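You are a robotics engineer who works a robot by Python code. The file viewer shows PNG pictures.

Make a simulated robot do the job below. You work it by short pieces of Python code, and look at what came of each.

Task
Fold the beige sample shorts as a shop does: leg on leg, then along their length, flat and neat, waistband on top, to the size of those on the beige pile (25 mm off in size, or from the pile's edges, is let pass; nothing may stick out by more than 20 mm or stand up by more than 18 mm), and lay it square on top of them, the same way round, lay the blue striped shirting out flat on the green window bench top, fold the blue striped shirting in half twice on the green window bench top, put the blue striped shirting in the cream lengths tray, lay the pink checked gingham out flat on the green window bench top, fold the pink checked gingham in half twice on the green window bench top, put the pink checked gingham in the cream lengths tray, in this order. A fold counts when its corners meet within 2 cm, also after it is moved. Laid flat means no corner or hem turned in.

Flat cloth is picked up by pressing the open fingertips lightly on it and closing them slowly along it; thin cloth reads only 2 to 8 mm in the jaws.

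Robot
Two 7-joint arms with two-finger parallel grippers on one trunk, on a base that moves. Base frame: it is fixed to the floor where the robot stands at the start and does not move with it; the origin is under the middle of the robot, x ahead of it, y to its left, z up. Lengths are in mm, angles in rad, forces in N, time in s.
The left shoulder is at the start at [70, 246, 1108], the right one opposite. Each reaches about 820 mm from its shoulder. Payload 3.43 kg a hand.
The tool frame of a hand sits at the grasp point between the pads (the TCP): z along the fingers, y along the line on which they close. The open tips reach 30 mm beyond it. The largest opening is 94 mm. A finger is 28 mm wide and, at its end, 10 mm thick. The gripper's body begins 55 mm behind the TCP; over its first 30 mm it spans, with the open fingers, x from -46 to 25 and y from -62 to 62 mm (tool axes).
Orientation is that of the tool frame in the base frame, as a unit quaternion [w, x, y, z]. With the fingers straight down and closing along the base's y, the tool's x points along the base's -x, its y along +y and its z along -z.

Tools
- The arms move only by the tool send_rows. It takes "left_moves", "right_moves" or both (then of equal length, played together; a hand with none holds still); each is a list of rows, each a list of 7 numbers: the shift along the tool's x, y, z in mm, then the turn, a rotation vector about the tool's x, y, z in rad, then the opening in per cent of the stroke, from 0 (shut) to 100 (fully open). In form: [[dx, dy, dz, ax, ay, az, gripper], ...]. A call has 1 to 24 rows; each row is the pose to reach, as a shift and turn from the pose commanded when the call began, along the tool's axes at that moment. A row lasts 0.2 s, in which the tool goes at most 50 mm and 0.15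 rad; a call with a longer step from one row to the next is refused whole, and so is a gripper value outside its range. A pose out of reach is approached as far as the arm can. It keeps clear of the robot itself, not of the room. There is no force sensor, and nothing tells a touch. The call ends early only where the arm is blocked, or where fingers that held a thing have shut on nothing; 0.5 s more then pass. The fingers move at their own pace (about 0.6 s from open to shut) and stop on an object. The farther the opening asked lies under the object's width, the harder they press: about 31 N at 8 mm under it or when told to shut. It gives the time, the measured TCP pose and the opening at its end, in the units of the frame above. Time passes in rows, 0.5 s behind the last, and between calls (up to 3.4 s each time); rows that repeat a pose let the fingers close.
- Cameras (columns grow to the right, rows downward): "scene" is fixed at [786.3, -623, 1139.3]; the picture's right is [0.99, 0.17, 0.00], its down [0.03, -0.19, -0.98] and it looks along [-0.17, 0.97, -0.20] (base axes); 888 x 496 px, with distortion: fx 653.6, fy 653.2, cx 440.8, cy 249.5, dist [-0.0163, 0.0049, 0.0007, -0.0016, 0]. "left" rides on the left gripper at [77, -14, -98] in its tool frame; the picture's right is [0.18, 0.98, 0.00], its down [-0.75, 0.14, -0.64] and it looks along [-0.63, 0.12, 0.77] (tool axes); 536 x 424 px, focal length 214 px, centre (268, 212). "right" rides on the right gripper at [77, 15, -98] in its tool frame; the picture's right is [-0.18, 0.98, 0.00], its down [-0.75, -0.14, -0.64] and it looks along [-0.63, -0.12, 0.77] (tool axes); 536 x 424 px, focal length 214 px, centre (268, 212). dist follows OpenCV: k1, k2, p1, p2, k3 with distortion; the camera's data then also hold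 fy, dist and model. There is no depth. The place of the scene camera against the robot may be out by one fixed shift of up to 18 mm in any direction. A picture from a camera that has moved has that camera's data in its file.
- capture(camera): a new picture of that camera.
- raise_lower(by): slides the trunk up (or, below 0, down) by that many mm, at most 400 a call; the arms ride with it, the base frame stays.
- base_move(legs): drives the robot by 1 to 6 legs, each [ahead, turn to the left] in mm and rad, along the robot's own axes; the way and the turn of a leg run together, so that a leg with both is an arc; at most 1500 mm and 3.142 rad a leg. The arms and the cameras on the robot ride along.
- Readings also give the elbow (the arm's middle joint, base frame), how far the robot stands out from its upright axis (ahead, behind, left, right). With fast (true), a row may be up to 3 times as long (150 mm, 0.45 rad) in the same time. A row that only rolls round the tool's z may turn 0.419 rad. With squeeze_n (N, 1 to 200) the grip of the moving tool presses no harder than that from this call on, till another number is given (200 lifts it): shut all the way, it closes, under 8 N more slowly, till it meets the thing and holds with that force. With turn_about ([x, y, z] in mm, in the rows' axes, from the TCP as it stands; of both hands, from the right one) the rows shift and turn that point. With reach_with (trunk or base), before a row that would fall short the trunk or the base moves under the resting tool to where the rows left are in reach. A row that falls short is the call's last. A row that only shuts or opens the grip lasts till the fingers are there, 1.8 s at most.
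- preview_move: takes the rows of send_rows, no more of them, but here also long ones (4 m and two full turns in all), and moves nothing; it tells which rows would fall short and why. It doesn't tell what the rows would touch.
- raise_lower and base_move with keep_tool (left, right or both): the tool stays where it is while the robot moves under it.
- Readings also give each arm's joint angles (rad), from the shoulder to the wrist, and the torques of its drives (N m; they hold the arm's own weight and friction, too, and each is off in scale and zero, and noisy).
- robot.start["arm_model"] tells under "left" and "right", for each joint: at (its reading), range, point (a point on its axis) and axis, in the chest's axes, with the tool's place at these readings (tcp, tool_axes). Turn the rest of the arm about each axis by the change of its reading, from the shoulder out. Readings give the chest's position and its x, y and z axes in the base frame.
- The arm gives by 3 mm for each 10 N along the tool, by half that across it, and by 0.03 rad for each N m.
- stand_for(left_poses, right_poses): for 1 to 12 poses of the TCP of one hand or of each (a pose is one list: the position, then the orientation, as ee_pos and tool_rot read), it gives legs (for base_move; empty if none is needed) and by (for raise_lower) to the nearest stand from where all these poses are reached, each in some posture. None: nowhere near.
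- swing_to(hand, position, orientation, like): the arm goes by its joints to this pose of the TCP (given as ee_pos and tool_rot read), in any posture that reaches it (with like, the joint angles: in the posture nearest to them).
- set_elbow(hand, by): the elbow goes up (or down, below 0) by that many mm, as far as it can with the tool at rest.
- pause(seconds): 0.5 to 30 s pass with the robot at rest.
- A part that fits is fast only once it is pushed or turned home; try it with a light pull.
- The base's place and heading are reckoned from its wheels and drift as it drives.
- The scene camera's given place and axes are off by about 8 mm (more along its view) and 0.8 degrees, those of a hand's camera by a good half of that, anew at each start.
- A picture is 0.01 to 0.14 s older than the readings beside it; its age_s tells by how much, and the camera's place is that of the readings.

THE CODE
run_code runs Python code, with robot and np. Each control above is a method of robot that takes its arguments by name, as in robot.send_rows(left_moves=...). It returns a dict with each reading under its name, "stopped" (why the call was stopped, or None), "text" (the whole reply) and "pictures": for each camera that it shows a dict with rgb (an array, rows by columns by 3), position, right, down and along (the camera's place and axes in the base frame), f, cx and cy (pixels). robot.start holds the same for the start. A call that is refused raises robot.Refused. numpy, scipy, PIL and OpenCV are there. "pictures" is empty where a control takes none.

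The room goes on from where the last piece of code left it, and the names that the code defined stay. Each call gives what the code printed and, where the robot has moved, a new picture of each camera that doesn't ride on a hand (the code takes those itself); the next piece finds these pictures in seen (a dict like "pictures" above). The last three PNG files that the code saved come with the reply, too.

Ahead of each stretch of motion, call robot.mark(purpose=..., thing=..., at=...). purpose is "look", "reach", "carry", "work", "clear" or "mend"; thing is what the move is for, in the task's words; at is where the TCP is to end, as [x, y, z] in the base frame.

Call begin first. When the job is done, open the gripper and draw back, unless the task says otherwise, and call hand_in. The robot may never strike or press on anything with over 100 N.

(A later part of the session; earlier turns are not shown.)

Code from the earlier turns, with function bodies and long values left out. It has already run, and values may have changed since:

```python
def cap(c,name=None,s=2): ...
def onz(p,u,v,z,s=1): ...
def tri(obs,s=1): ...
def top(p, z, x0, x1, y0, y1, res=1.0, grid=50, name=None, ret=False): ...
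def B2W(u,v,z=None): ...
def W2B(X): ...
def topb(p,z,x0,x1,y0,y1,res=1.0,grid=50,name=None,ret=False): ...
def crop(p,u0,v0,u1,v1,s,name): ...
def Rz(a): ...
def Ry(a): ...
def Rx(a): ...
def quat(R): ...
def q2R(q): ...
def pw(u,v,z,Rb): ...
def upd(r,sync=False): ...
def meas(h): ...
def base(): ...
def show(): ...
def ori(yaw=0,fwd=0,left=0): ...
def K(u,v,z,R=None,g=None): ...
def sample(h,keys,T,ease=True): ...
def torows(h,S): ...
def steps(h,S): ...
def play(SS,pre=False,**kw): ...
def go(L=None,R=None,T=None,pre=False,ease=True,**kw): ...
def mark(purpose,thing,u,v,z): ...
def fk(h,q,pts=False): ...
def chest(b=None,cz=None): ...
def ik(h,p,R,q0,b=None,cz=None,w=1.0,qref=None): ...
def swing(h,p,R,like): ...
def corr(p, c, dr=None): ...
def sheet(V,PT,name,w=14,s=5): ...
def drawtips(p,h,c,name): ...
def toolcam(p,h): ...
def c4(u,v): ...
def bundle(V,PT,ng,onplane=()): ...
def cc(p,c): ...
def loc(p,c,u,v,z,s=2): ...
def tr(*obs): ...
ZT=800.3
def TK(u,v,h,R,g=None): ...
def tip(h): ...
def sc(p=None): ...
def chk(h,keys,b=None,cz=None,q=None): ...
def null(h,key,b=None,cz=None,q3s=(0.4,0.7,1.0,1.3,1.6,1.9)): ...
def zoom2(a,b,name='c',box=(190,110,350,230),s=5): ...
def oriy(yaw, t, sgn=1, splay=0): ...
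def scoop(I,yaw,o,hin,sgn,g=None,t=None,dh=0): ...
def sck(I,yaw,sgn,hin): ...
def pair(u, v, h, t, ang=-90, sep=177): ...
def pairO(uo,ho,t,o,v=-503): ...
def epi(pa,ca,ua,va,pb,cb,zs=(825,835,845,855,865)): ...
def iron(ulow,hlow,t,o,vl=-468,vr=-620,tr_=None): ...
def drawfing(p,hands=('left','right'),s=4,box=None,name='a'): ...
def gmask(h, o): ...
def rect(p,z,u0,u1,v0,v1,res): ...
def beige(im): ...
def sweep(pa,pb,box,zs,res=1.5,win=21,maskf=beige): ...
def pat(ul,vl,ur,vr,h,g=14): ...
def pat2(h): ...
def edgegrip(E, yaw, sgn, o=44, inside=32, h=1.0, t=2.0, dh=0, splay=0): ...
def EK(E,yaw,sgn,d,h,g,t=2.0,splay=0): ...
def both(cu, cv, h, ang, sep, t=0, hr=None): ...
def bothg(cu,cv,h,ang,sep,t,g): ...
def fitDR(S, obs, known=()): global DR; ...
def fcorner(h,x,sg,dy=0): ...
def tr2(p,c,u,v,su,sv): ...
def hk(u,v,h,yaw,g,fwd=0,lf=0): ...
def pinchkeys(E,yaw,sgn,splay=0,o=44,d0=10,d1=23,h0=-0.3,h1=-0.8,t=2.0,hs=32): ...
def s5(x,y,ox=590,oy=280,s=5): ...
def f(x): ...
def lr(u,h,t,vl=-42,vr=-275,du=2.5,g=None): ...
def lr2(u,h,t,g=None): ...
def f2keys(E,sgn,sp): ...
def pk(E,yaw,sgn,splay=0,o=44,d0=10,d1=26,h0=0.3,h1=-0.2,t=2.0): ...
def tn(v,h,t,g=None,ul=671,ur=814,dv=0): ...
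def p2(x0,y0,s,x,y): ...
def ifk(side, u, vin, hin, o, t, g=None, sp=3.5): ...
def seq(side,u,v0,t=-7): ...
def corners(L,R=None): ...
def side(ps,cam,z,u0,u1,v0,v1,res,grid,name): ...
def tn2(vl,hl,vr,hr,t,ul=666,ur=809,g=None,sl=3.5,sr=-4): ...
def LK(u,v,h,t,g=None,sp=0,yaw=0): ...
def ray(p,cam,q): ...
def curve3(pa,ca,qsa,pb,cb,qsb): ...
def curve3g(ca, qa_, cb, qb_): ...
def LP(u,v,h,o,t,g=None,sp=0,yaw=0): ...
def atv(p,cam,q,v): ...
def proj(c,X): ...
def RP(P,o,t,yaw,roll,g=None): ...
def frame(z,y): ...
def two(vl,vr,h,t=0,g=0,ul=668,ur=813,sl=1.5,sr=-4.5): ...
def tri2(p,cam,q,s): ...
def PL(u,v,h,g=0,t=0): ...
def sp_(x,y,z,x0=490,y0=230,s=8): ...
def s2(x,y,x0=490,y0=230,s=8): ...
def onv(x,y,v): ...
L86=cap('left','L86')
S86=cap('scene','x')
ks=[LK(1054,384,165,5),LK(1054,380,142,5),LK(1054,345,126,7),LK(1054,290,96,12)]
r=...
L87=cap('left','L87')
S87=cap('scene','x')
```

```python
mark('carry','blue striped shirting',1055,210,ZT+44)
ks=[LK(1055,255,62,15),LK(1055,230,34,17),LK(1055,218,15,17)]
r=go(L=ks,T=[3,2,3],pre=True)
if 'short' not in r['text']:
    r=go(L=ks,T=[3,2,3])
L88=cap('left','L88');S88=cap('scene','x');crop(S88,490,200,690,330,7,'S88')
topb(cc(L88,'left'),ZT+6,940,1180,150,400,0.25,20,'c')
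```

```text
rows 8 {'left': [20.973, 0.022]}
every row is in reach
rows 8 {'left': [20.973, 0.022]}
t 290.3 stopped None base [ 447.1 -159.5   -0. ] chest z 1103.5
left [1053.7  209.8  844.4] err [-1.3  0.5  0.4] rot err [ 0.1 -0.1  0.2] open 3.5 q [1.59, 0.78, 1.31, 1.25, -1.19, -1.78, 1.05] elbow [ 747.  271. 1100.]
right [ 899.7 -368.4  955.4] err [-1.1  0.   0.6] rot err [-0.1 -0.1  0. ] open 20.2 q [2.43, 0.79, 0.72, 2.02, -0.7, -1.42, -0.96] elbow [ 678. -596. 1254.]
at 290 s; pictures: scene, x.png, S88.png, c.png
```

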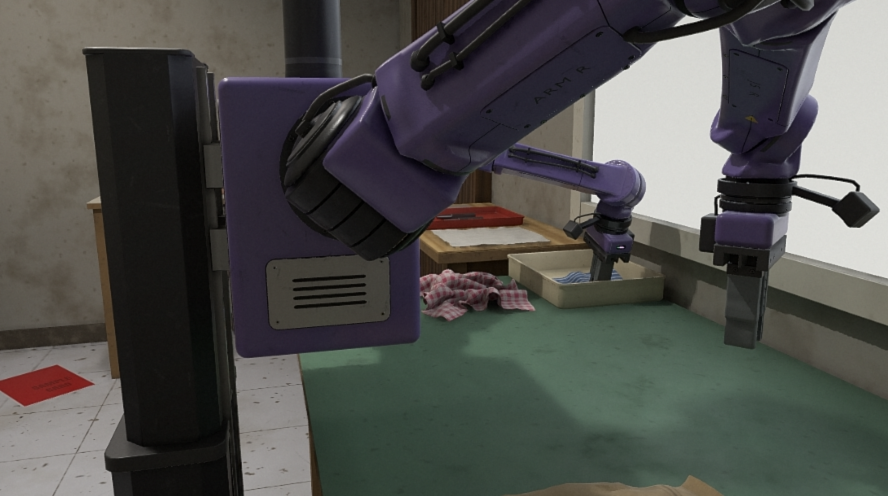

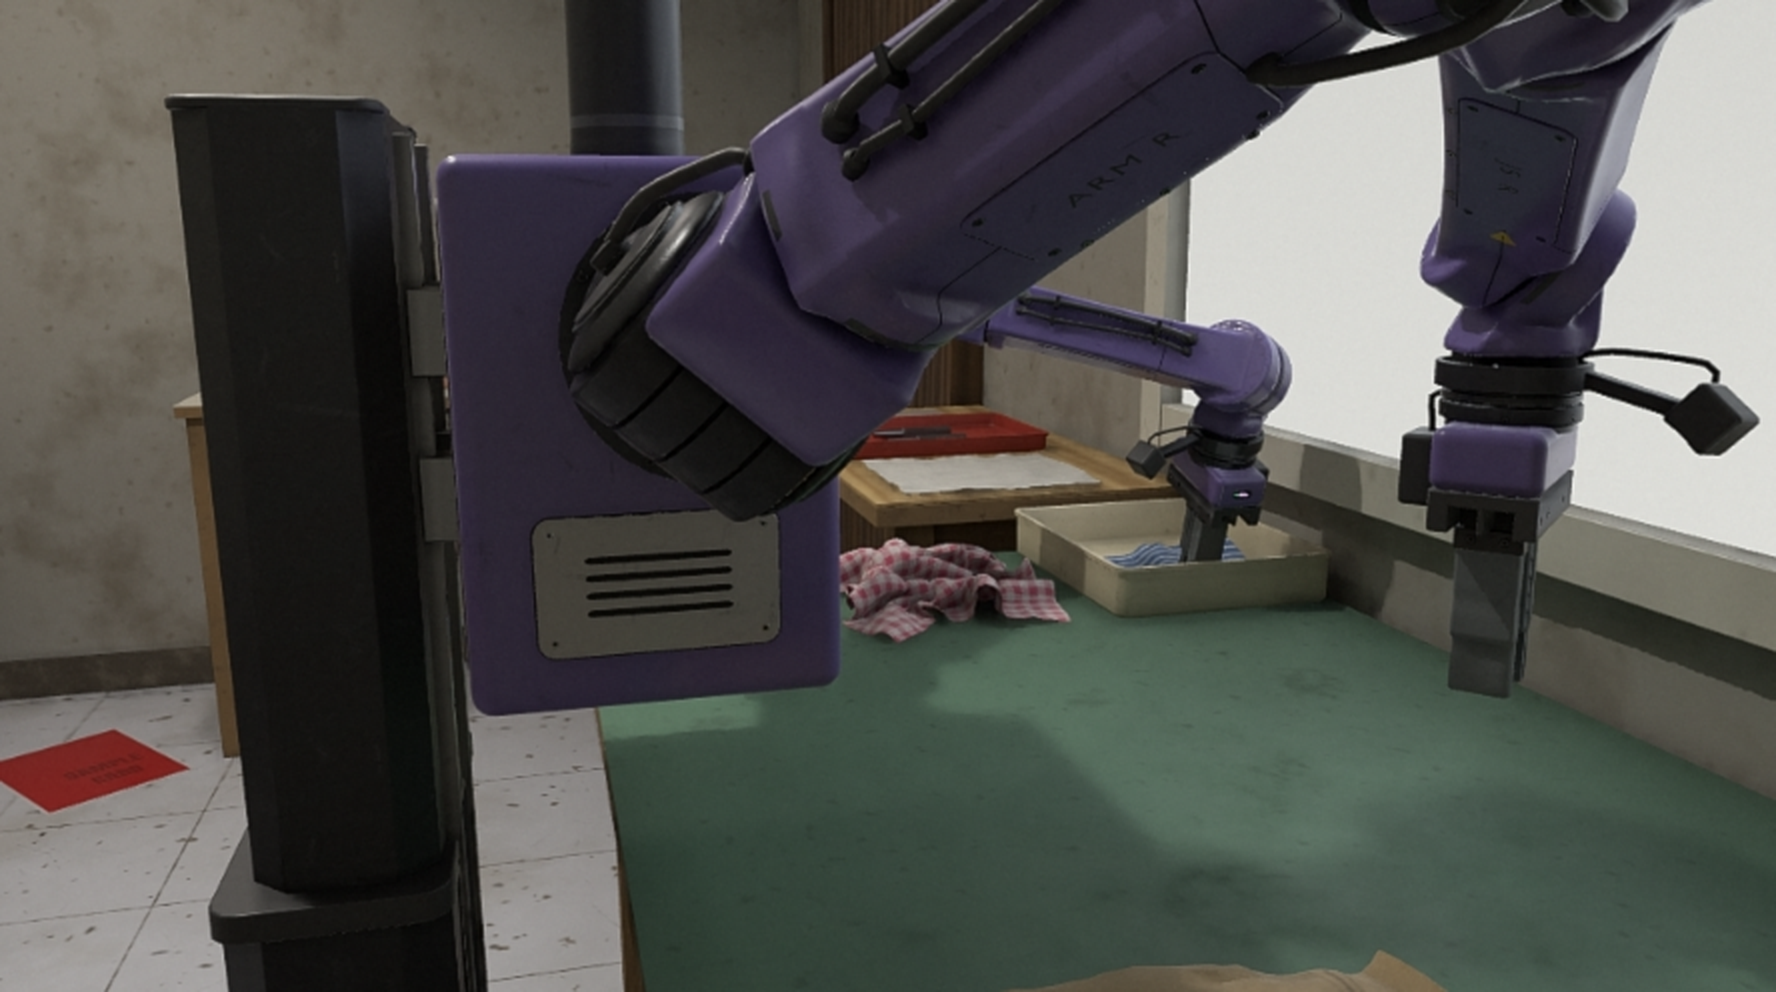

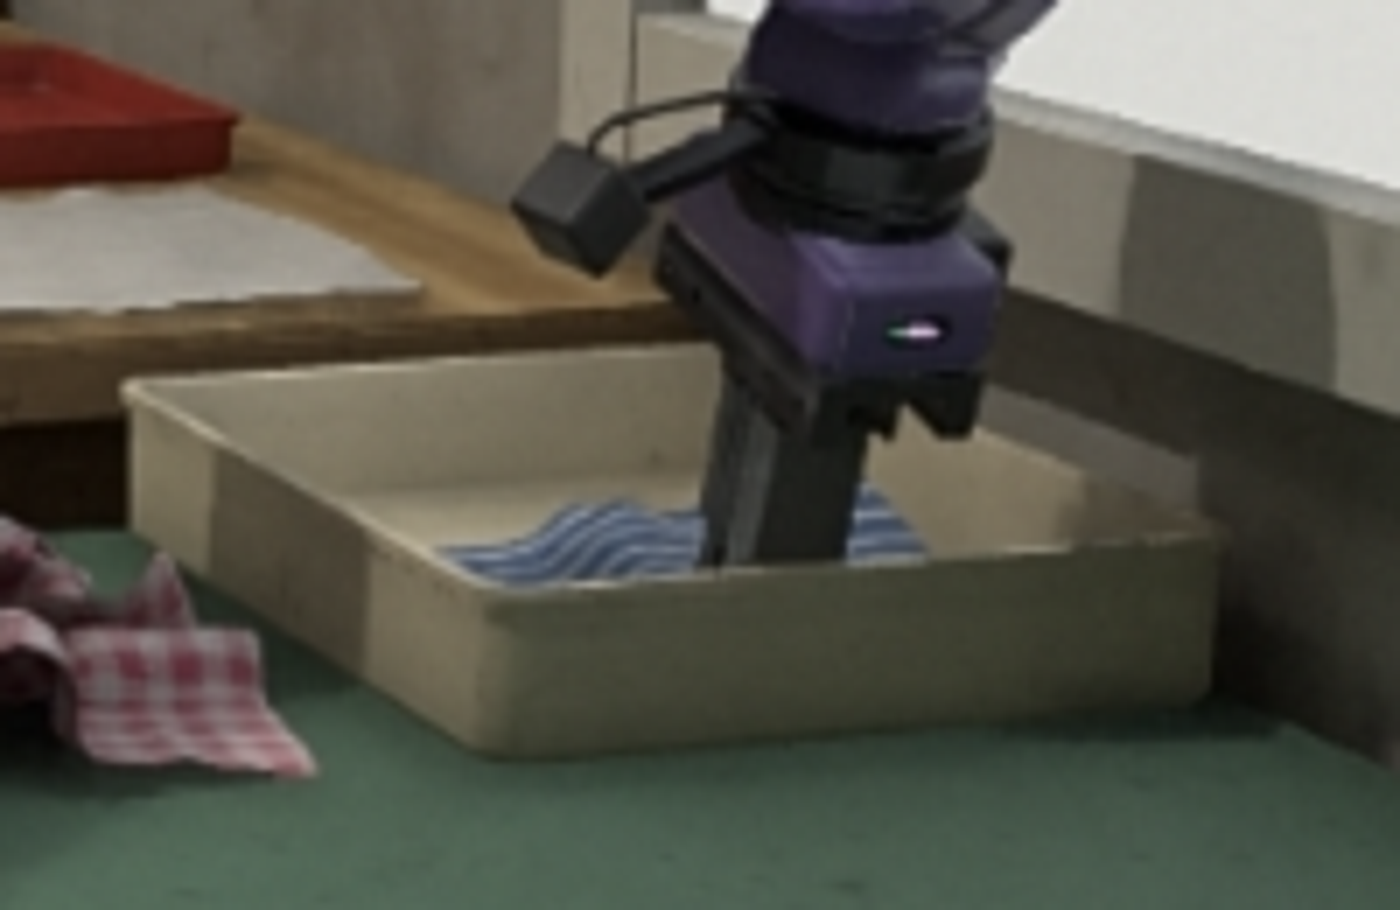

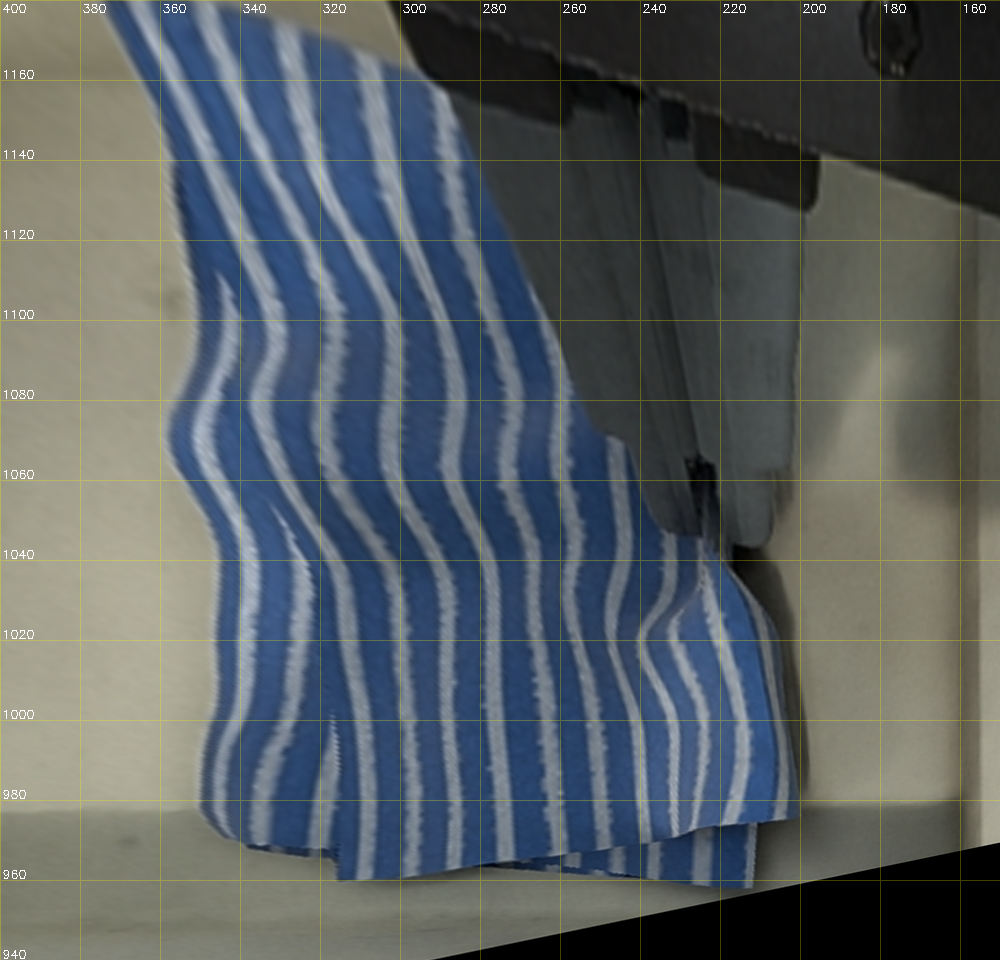

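```python
mark('mend','blue striped shirting',1055,365,ZT+140)
ks=[LK(1055,250,58,16),LK(1055,300,102,14),LK(1055,372,111,12)]
r=go(L=ks,T=[3,3,4],pre=True)
if 'short' not in r['text']:
    r=go(L=ks,T=[3,3,4])
L89=cap('left','L89');S89=cap('scene','x');crop(S89,490,200,690,330,7,'S89')
topb(cc(L89,'left'),ZT+6,940,1180,280,460,0.25,20,'c')
```

```text
rows 10 {'left': [24.662, 0.013]}
every row is in reach
rows 10 {'left': [24.662, 0.013]}
t 292.7 stopped None base [ 447.1 -159.5   -0. ] chest z 1106.0
left [1053.1  365.9  941.3] err [-1.9  0.2  0.7] rot err [ 0.1  0.1 -0.1] open 3.5 q [1.67, 0.93, 1.46, 0.94, -1.09, -1.93, 0.64] elbow [ 718.  302. 1123.]
right [ 899.7 -368.2  955.3] err [-1.1  0.3  0.5] rot err [-0.1 -0.1  0. ] open 20.2 q [2.42, 0.78, 0.71, 2.02, -0.71, -1.42, -0.96] elbow [ 679. -597. 1255.]
at 294 s; pictures: scene, x.png, S89.png, c.png
```

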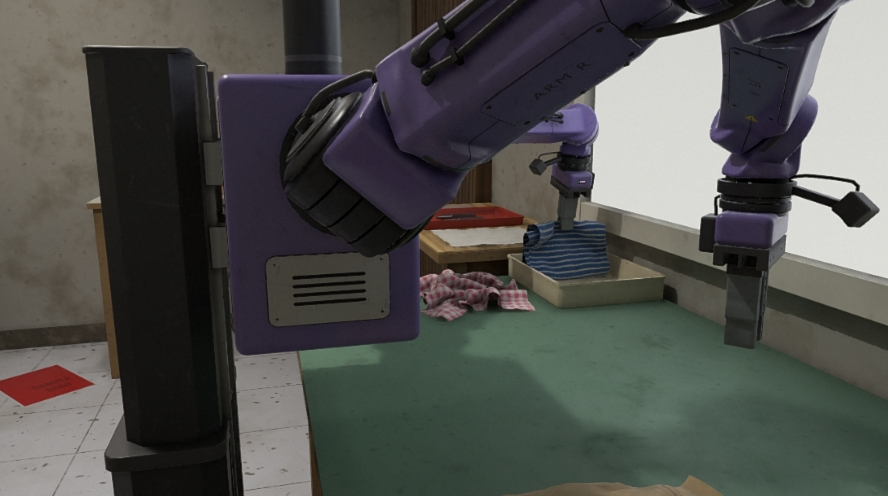

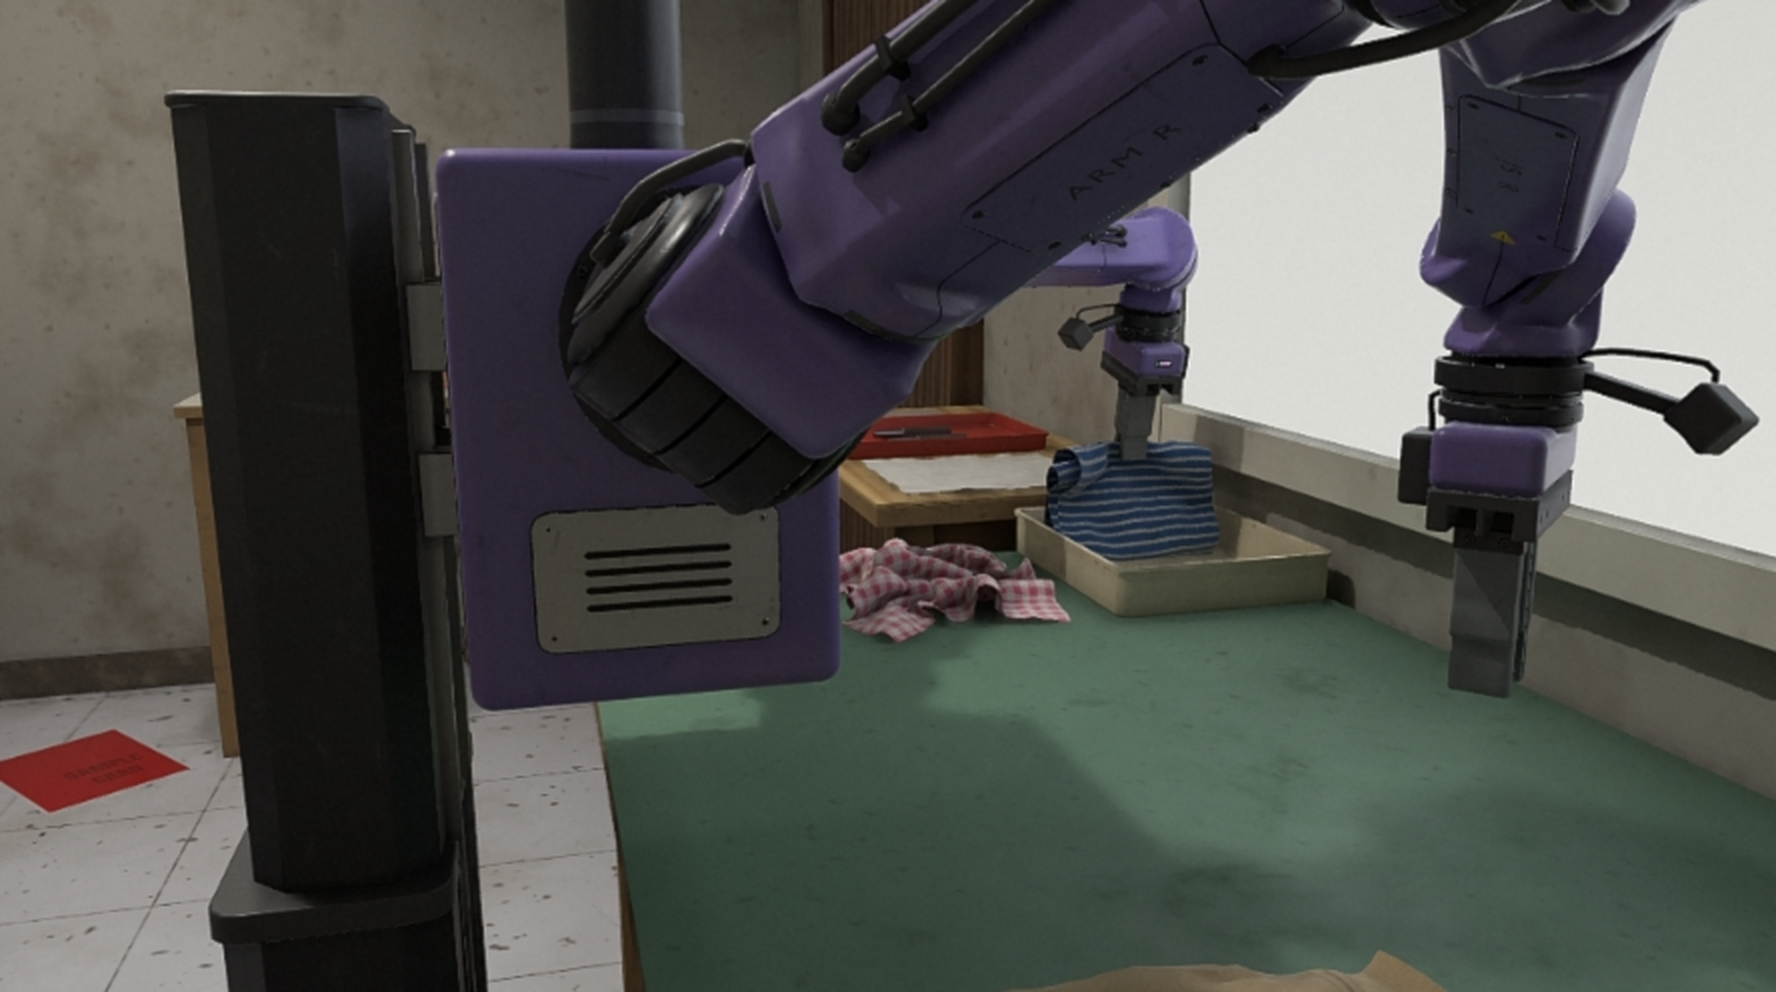

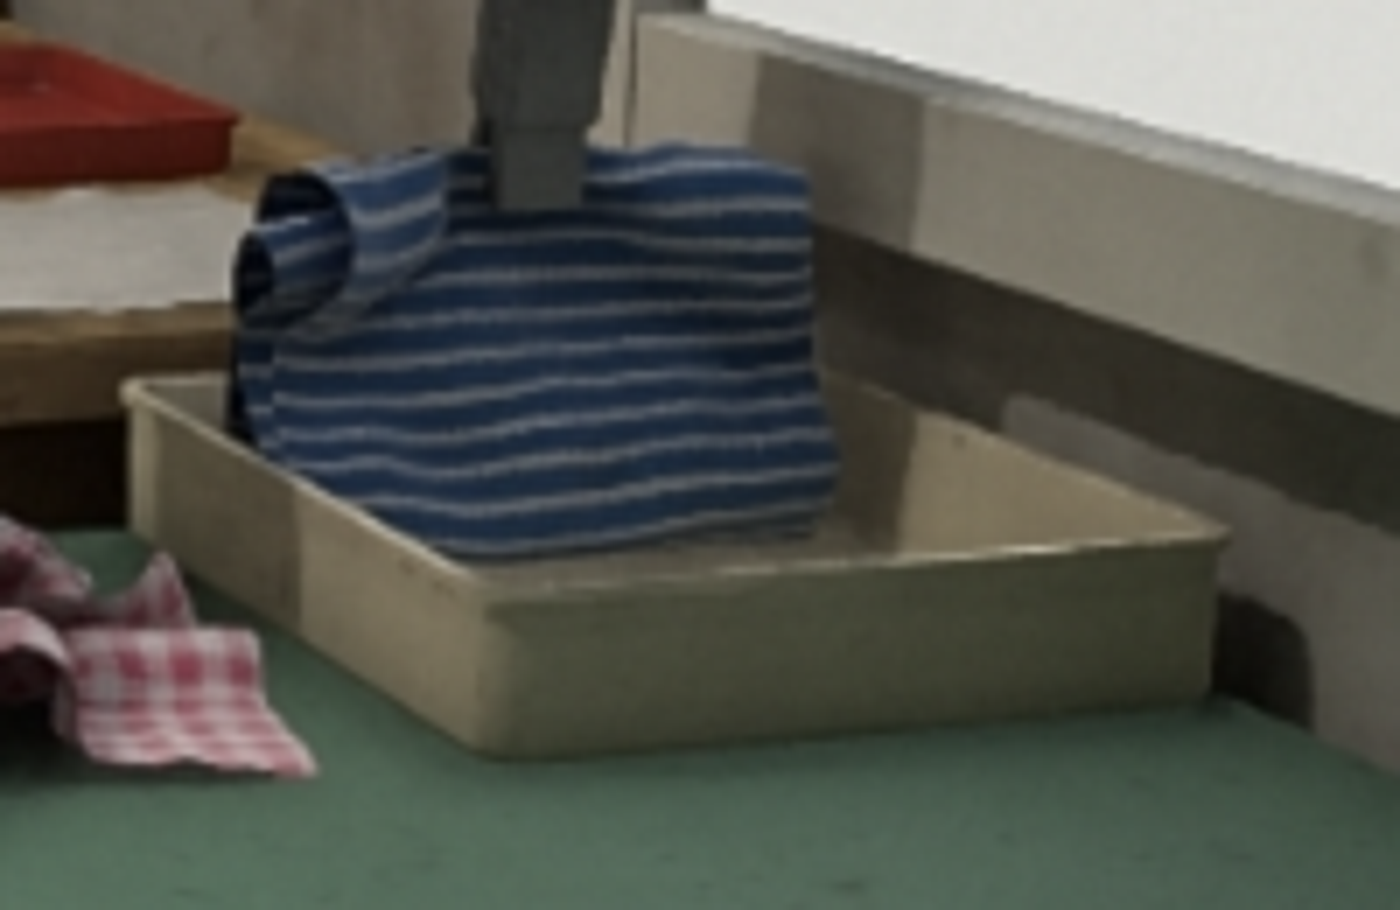

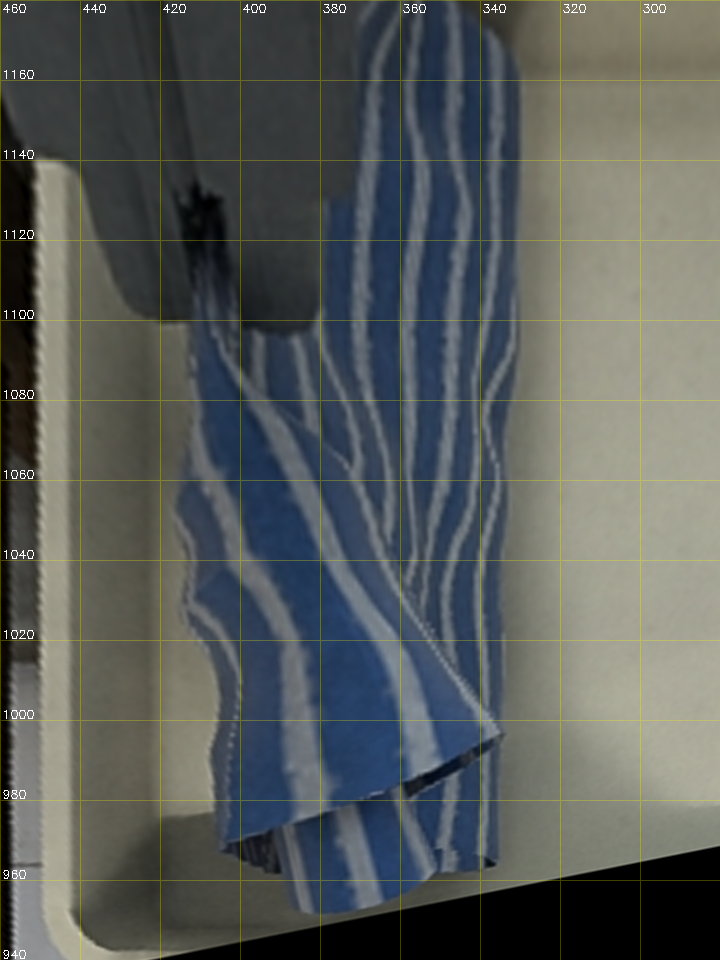

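```python
crop(L89,150,0,330,220,6,'a');crop(S89,510,212,620,290,14,'b')
```

```text
at 294 s; pictures: a.png, b.png
```

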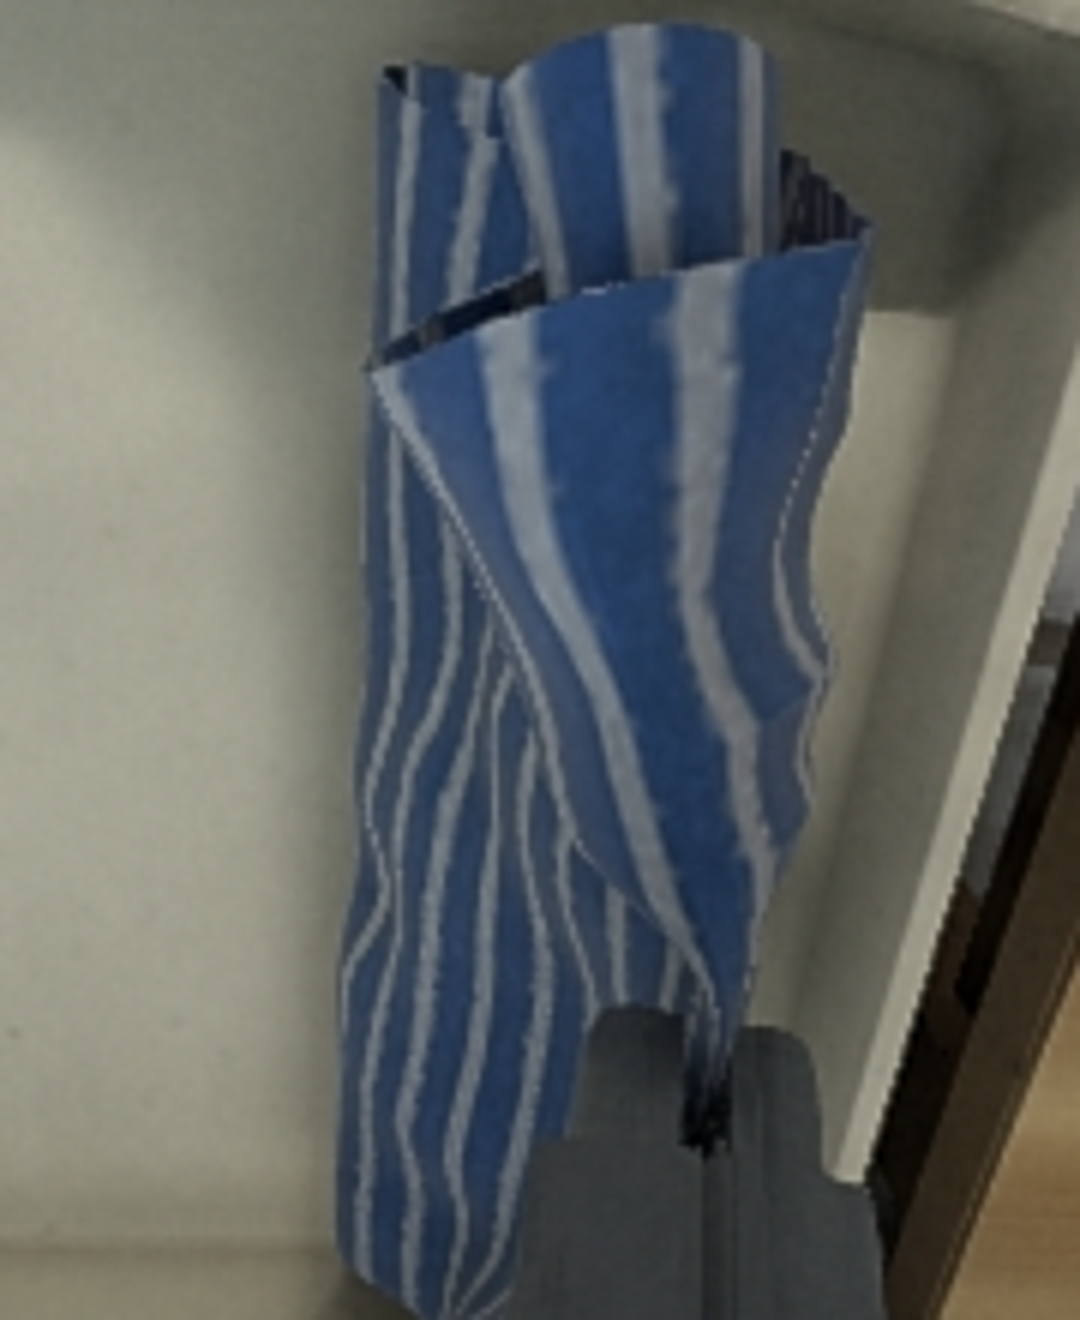

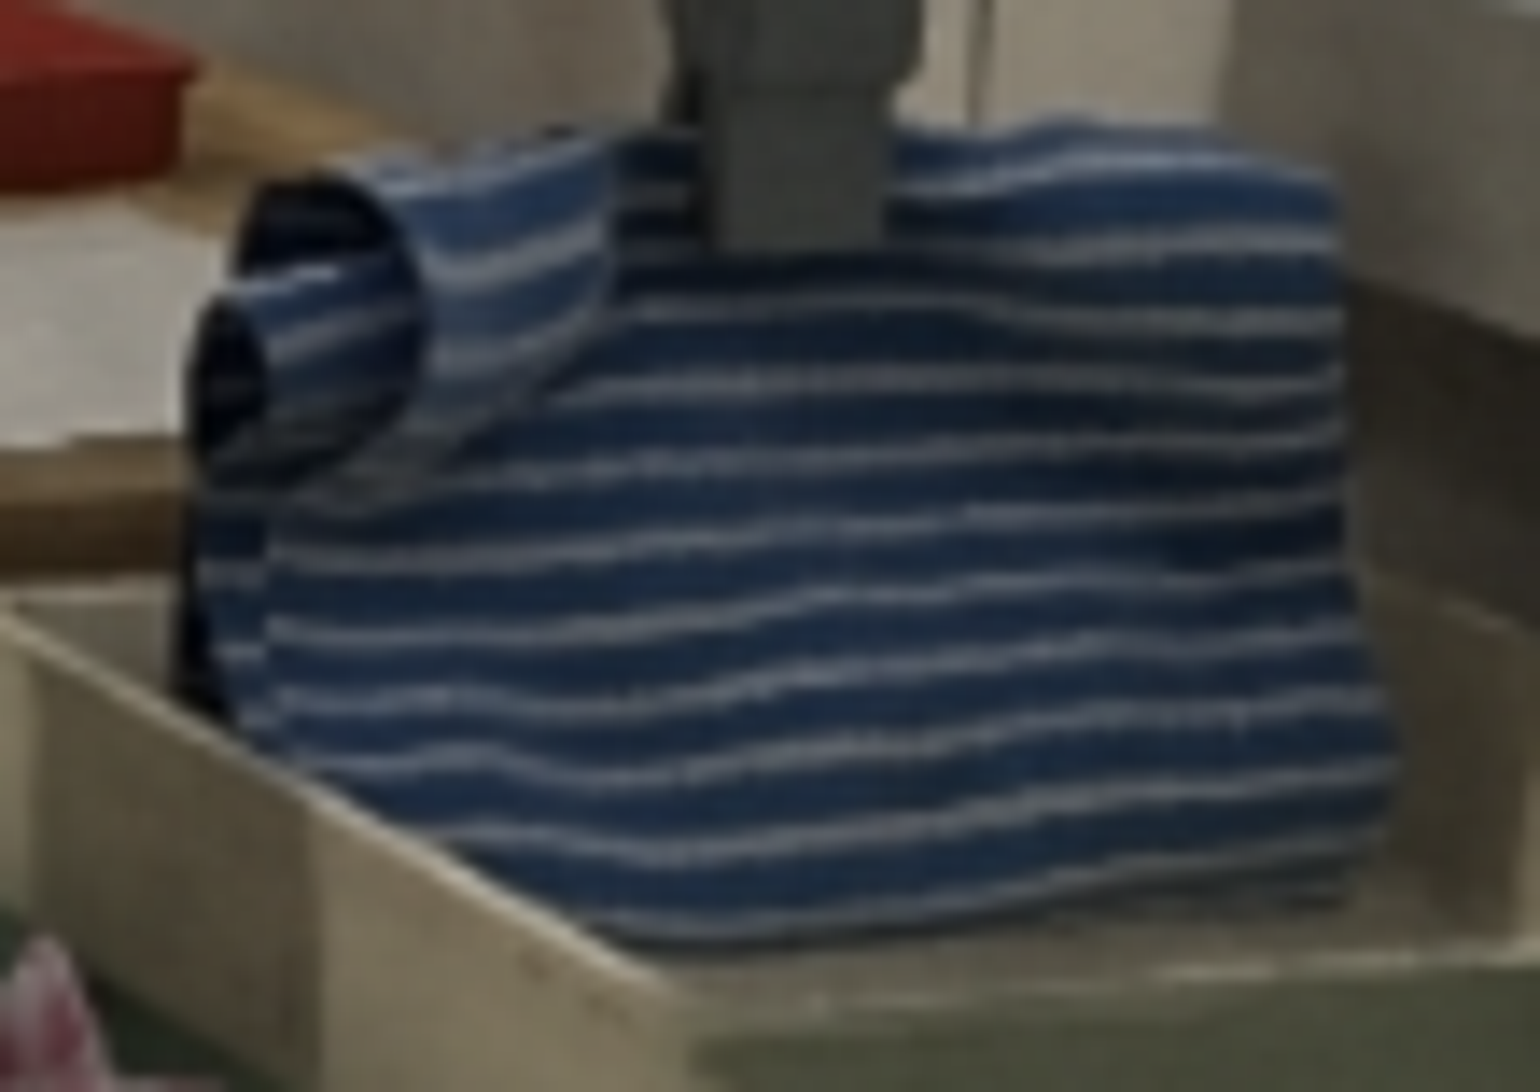

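```python
print(loc(L89,'left',*p2(150,0,6,790,150),ZT+12))
mark('mend','blue striped shirting',1055,337,ZT+140)
ks=[LK(1055,338,110,2)]
r=go(L=ks,T=[4],pre=True)
if 'short' not in r['text']:
    r=go(L=ks,T=[4])
L90=cap('left','L90');S90=cap('scene','x');crop(S90,510,212,620,290,14,'b');crop(L90,170,0,350,220,6,'a')
topb(cc(L90,'left'),ZT+6,940,1180,280,460,0.25,20,'c')
```

```text
[961.8 389.8 812.3]
rows 4 {'left': [8.734, 0.053]}
every row is in reach
rows 4 {'left': [8.734, 0.053]}
t 295.2 stopped None base [ 447.1 -159.5   -0. ] chest z 1106.0
left [1053.   337.3  941.3] err [-2.   0.3  1. ] rot err [ 0.1  0.1 -0.1] open 3.5 q [1.67, 0.93, 1.48, 0.92, -0.92, -1.94, 0.63] elbow [ 719.  300. 1122.]
right [ 899.6 -368.2  955.5] err [-1.2  0.2  0.7] rot err [-0.1 -0.1  0. ] open 20.2 q [2.42, 0.78, 0.71, 2.02, -0.71, -1.42, -0.96] elbow [ 679. -597. 1256.]
at 295 s; pictures: scene, b.png, a.png, c.png
```

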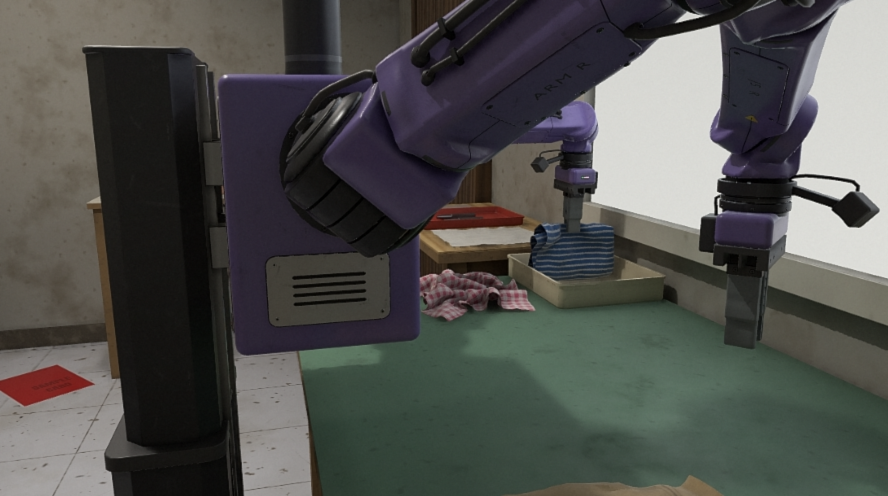

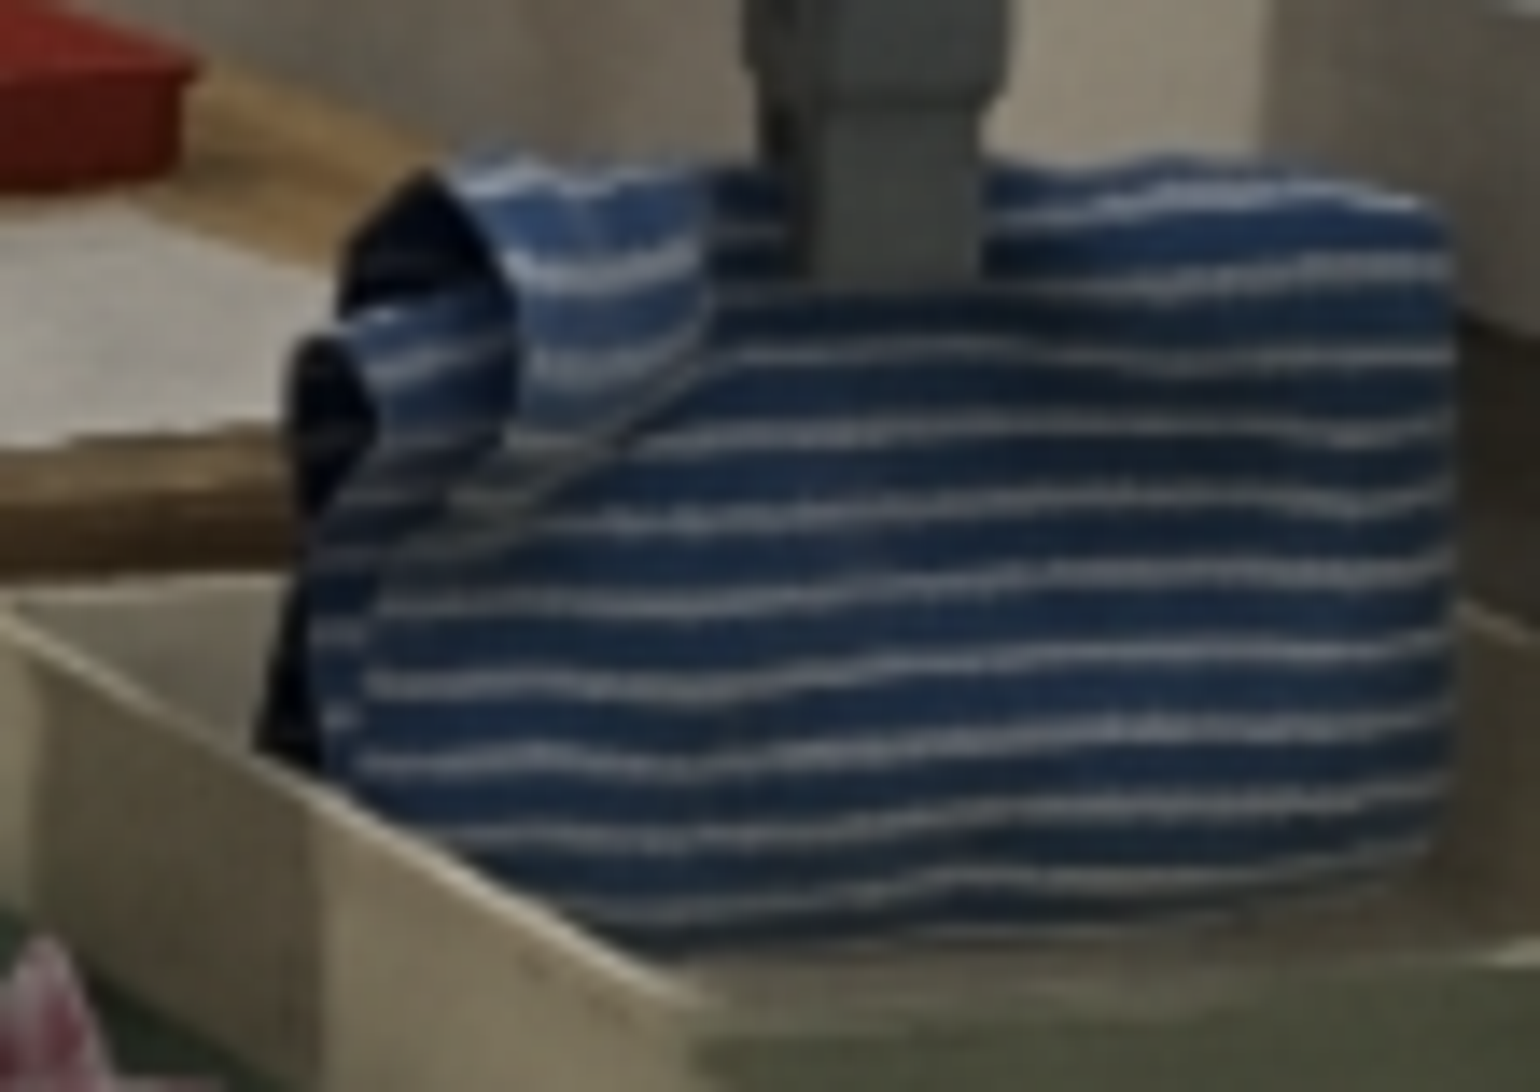

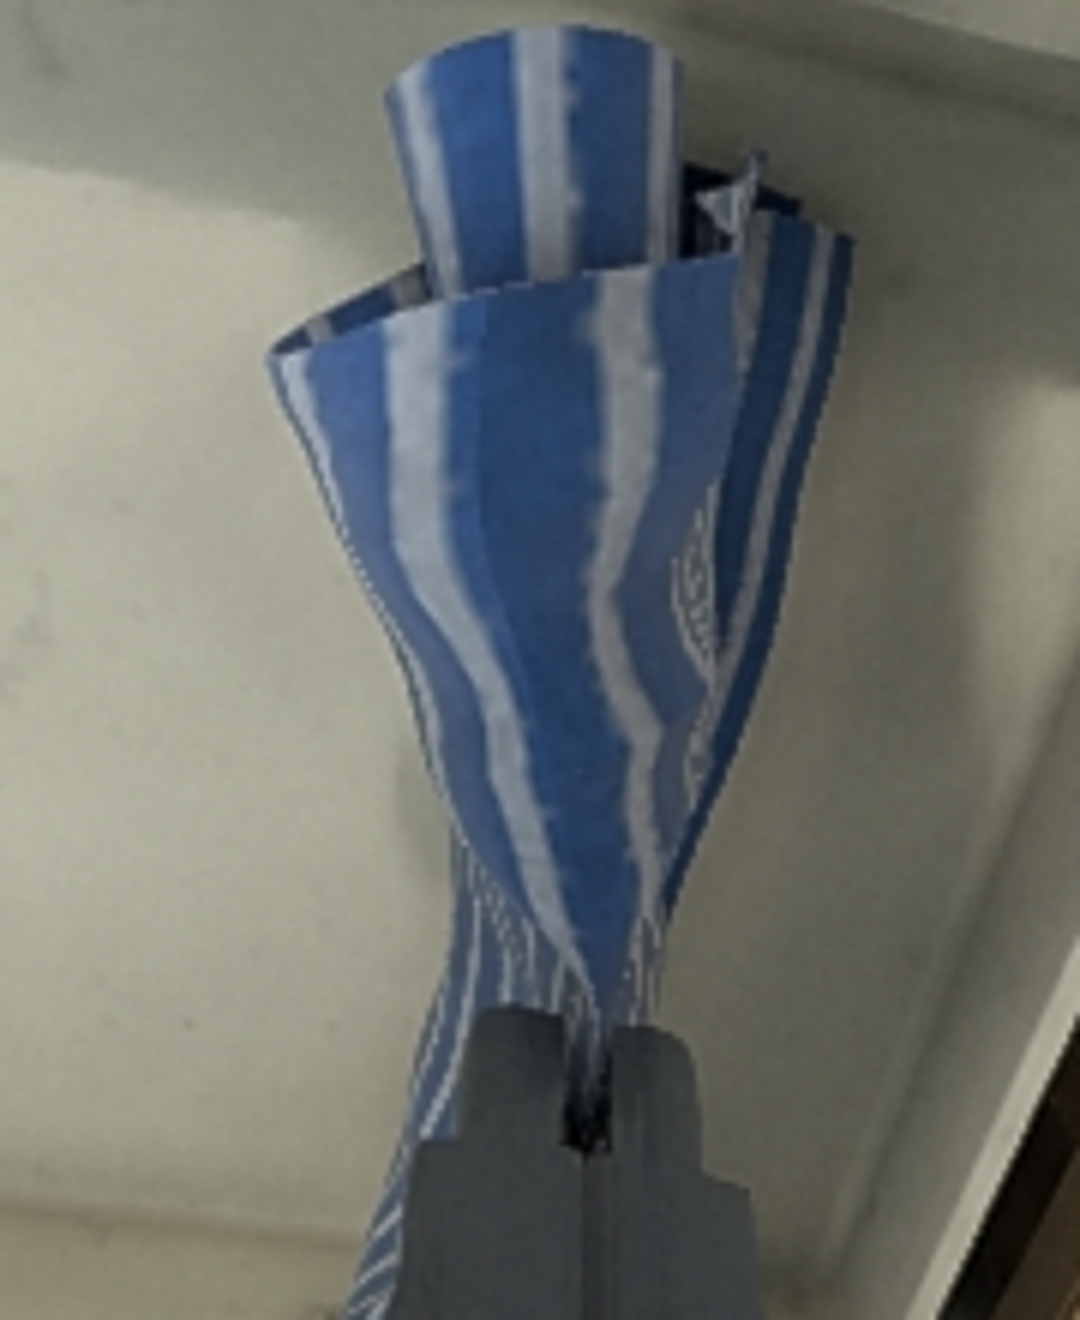

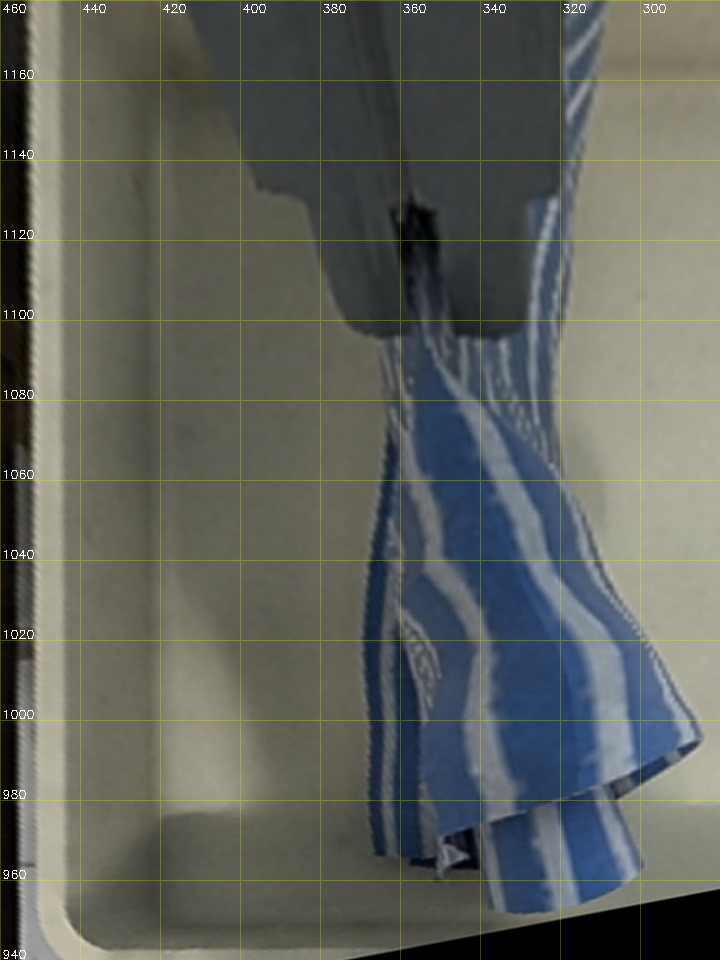

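```python
print(tri2(L90,'left',p2(170,0,6,760,152),(510+255/14,212+748/14)))
for z in(4,8,15,25): print(z,loc(L90,'left',*p2(170,0,6,760,152),ZT+z),loc(L90,'left',*p2(170,0,6,852,238),ZT+z),loc(L90,'left',*p2(170,0,6,802,203),ZT+z))
crop(L90,270,10,325,70,20,'a')
```

```text
(array([957.8, 347.4, 843.4]), [3.8, 3.8])
4 [959.8 351.  804.3] [966.4 366.6 804.3] [963.9 358.3 804.3]
8 [959.9 350.4 808.3] [966.4 365.8 808.3] [964.  357.7 808.3]
15 [960.2 349.5 815.3] [966.5 364.5 815.3] [964.2 356.6 815.3]
25 [960.6 348.2 825.3] [966.6 362.5 825.3] [964.4 355.  825.3]
at 295 s; pictures: a.png
```

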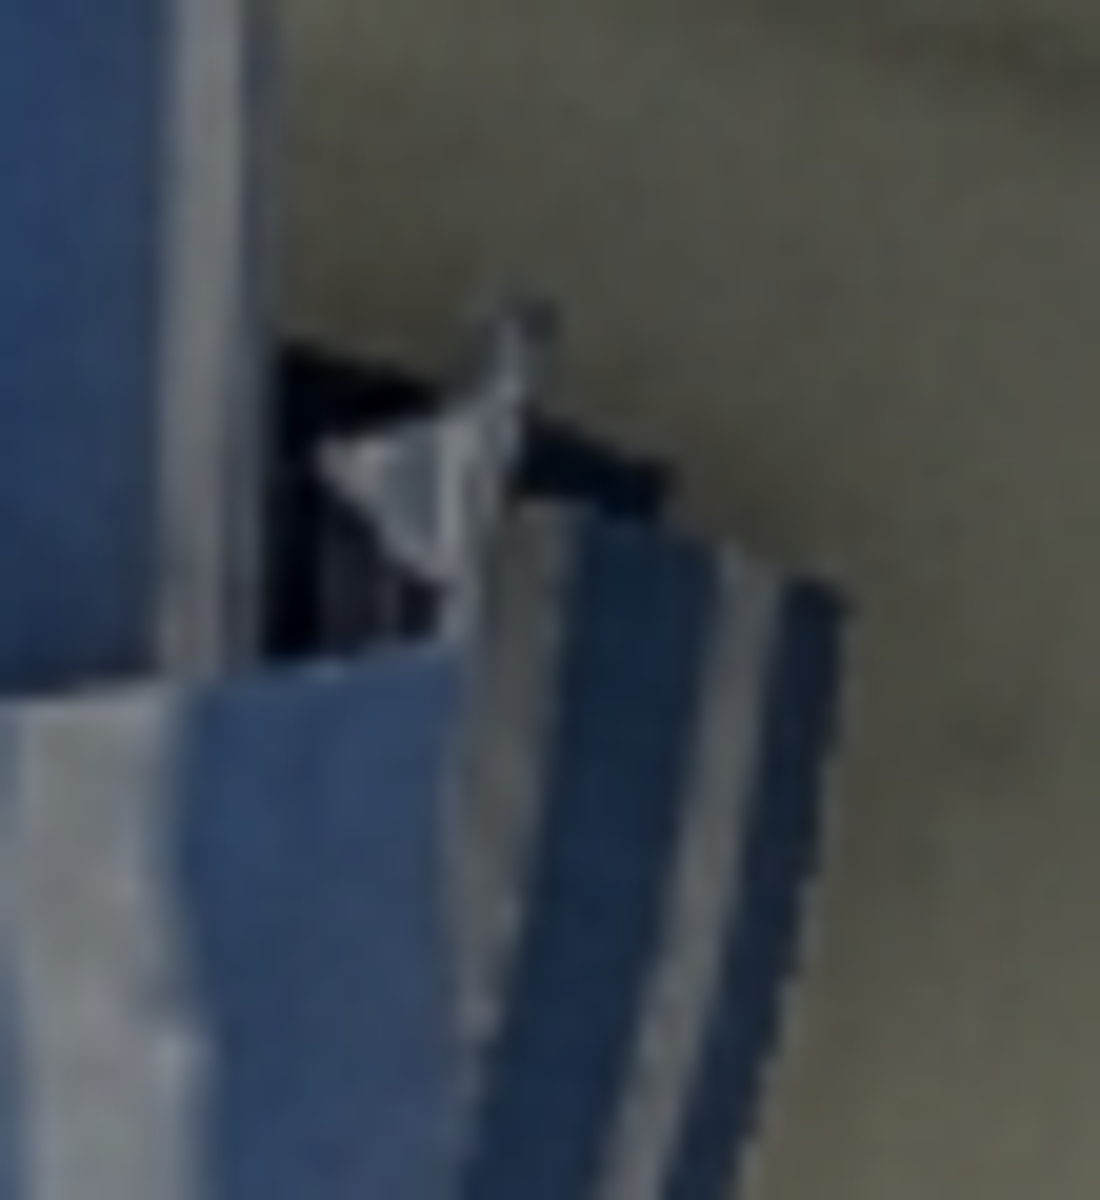

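```python
mark('mend','blue striped shirting',1055,340,ZT+120)
ks=[LK(1056,355,108,2),LK(1056,352,99,2),LK(1056,340,88,3)]
r=go(L=ks,T=[2,2,2])
L91=cap('left','L91');S91=cap('scene','x');crop(S91,510,212,620,290,14,'b');crop(L91,170,0,350,220,6,'a')
topb(cc(L91,'left'),ZT+6,940,1180,280,460,0.25,20,'c')
```

```text
rows 6 {'left': [9.82, 0.01]}
t 297.1 stopped None base [ 447.1 -159.5   -0. ] chest z 1106.0
left [1054.3  338.1  919.1] err [-1.7 -0.4  0.8] rot err [ 0.1 -0.1 -0.1] open 3.5 q [1.64, 0.93, 1.45, 0.93, -0.96, -1.87, 0.6] elbow [ 719.  301. 1116.]
right [ 899.7 -368.4  955.4] err [-1.1  0.   0.6] rot err [-0.1 -0.1  0. ] open 20.2 q [2.42, 0.78, 0.71, 2.02, -0.71, -1.42, -0.96] elbow [ 679. -597. 1256.]
at 297 s; pictures: scene, b.png, a.png, c.png
```

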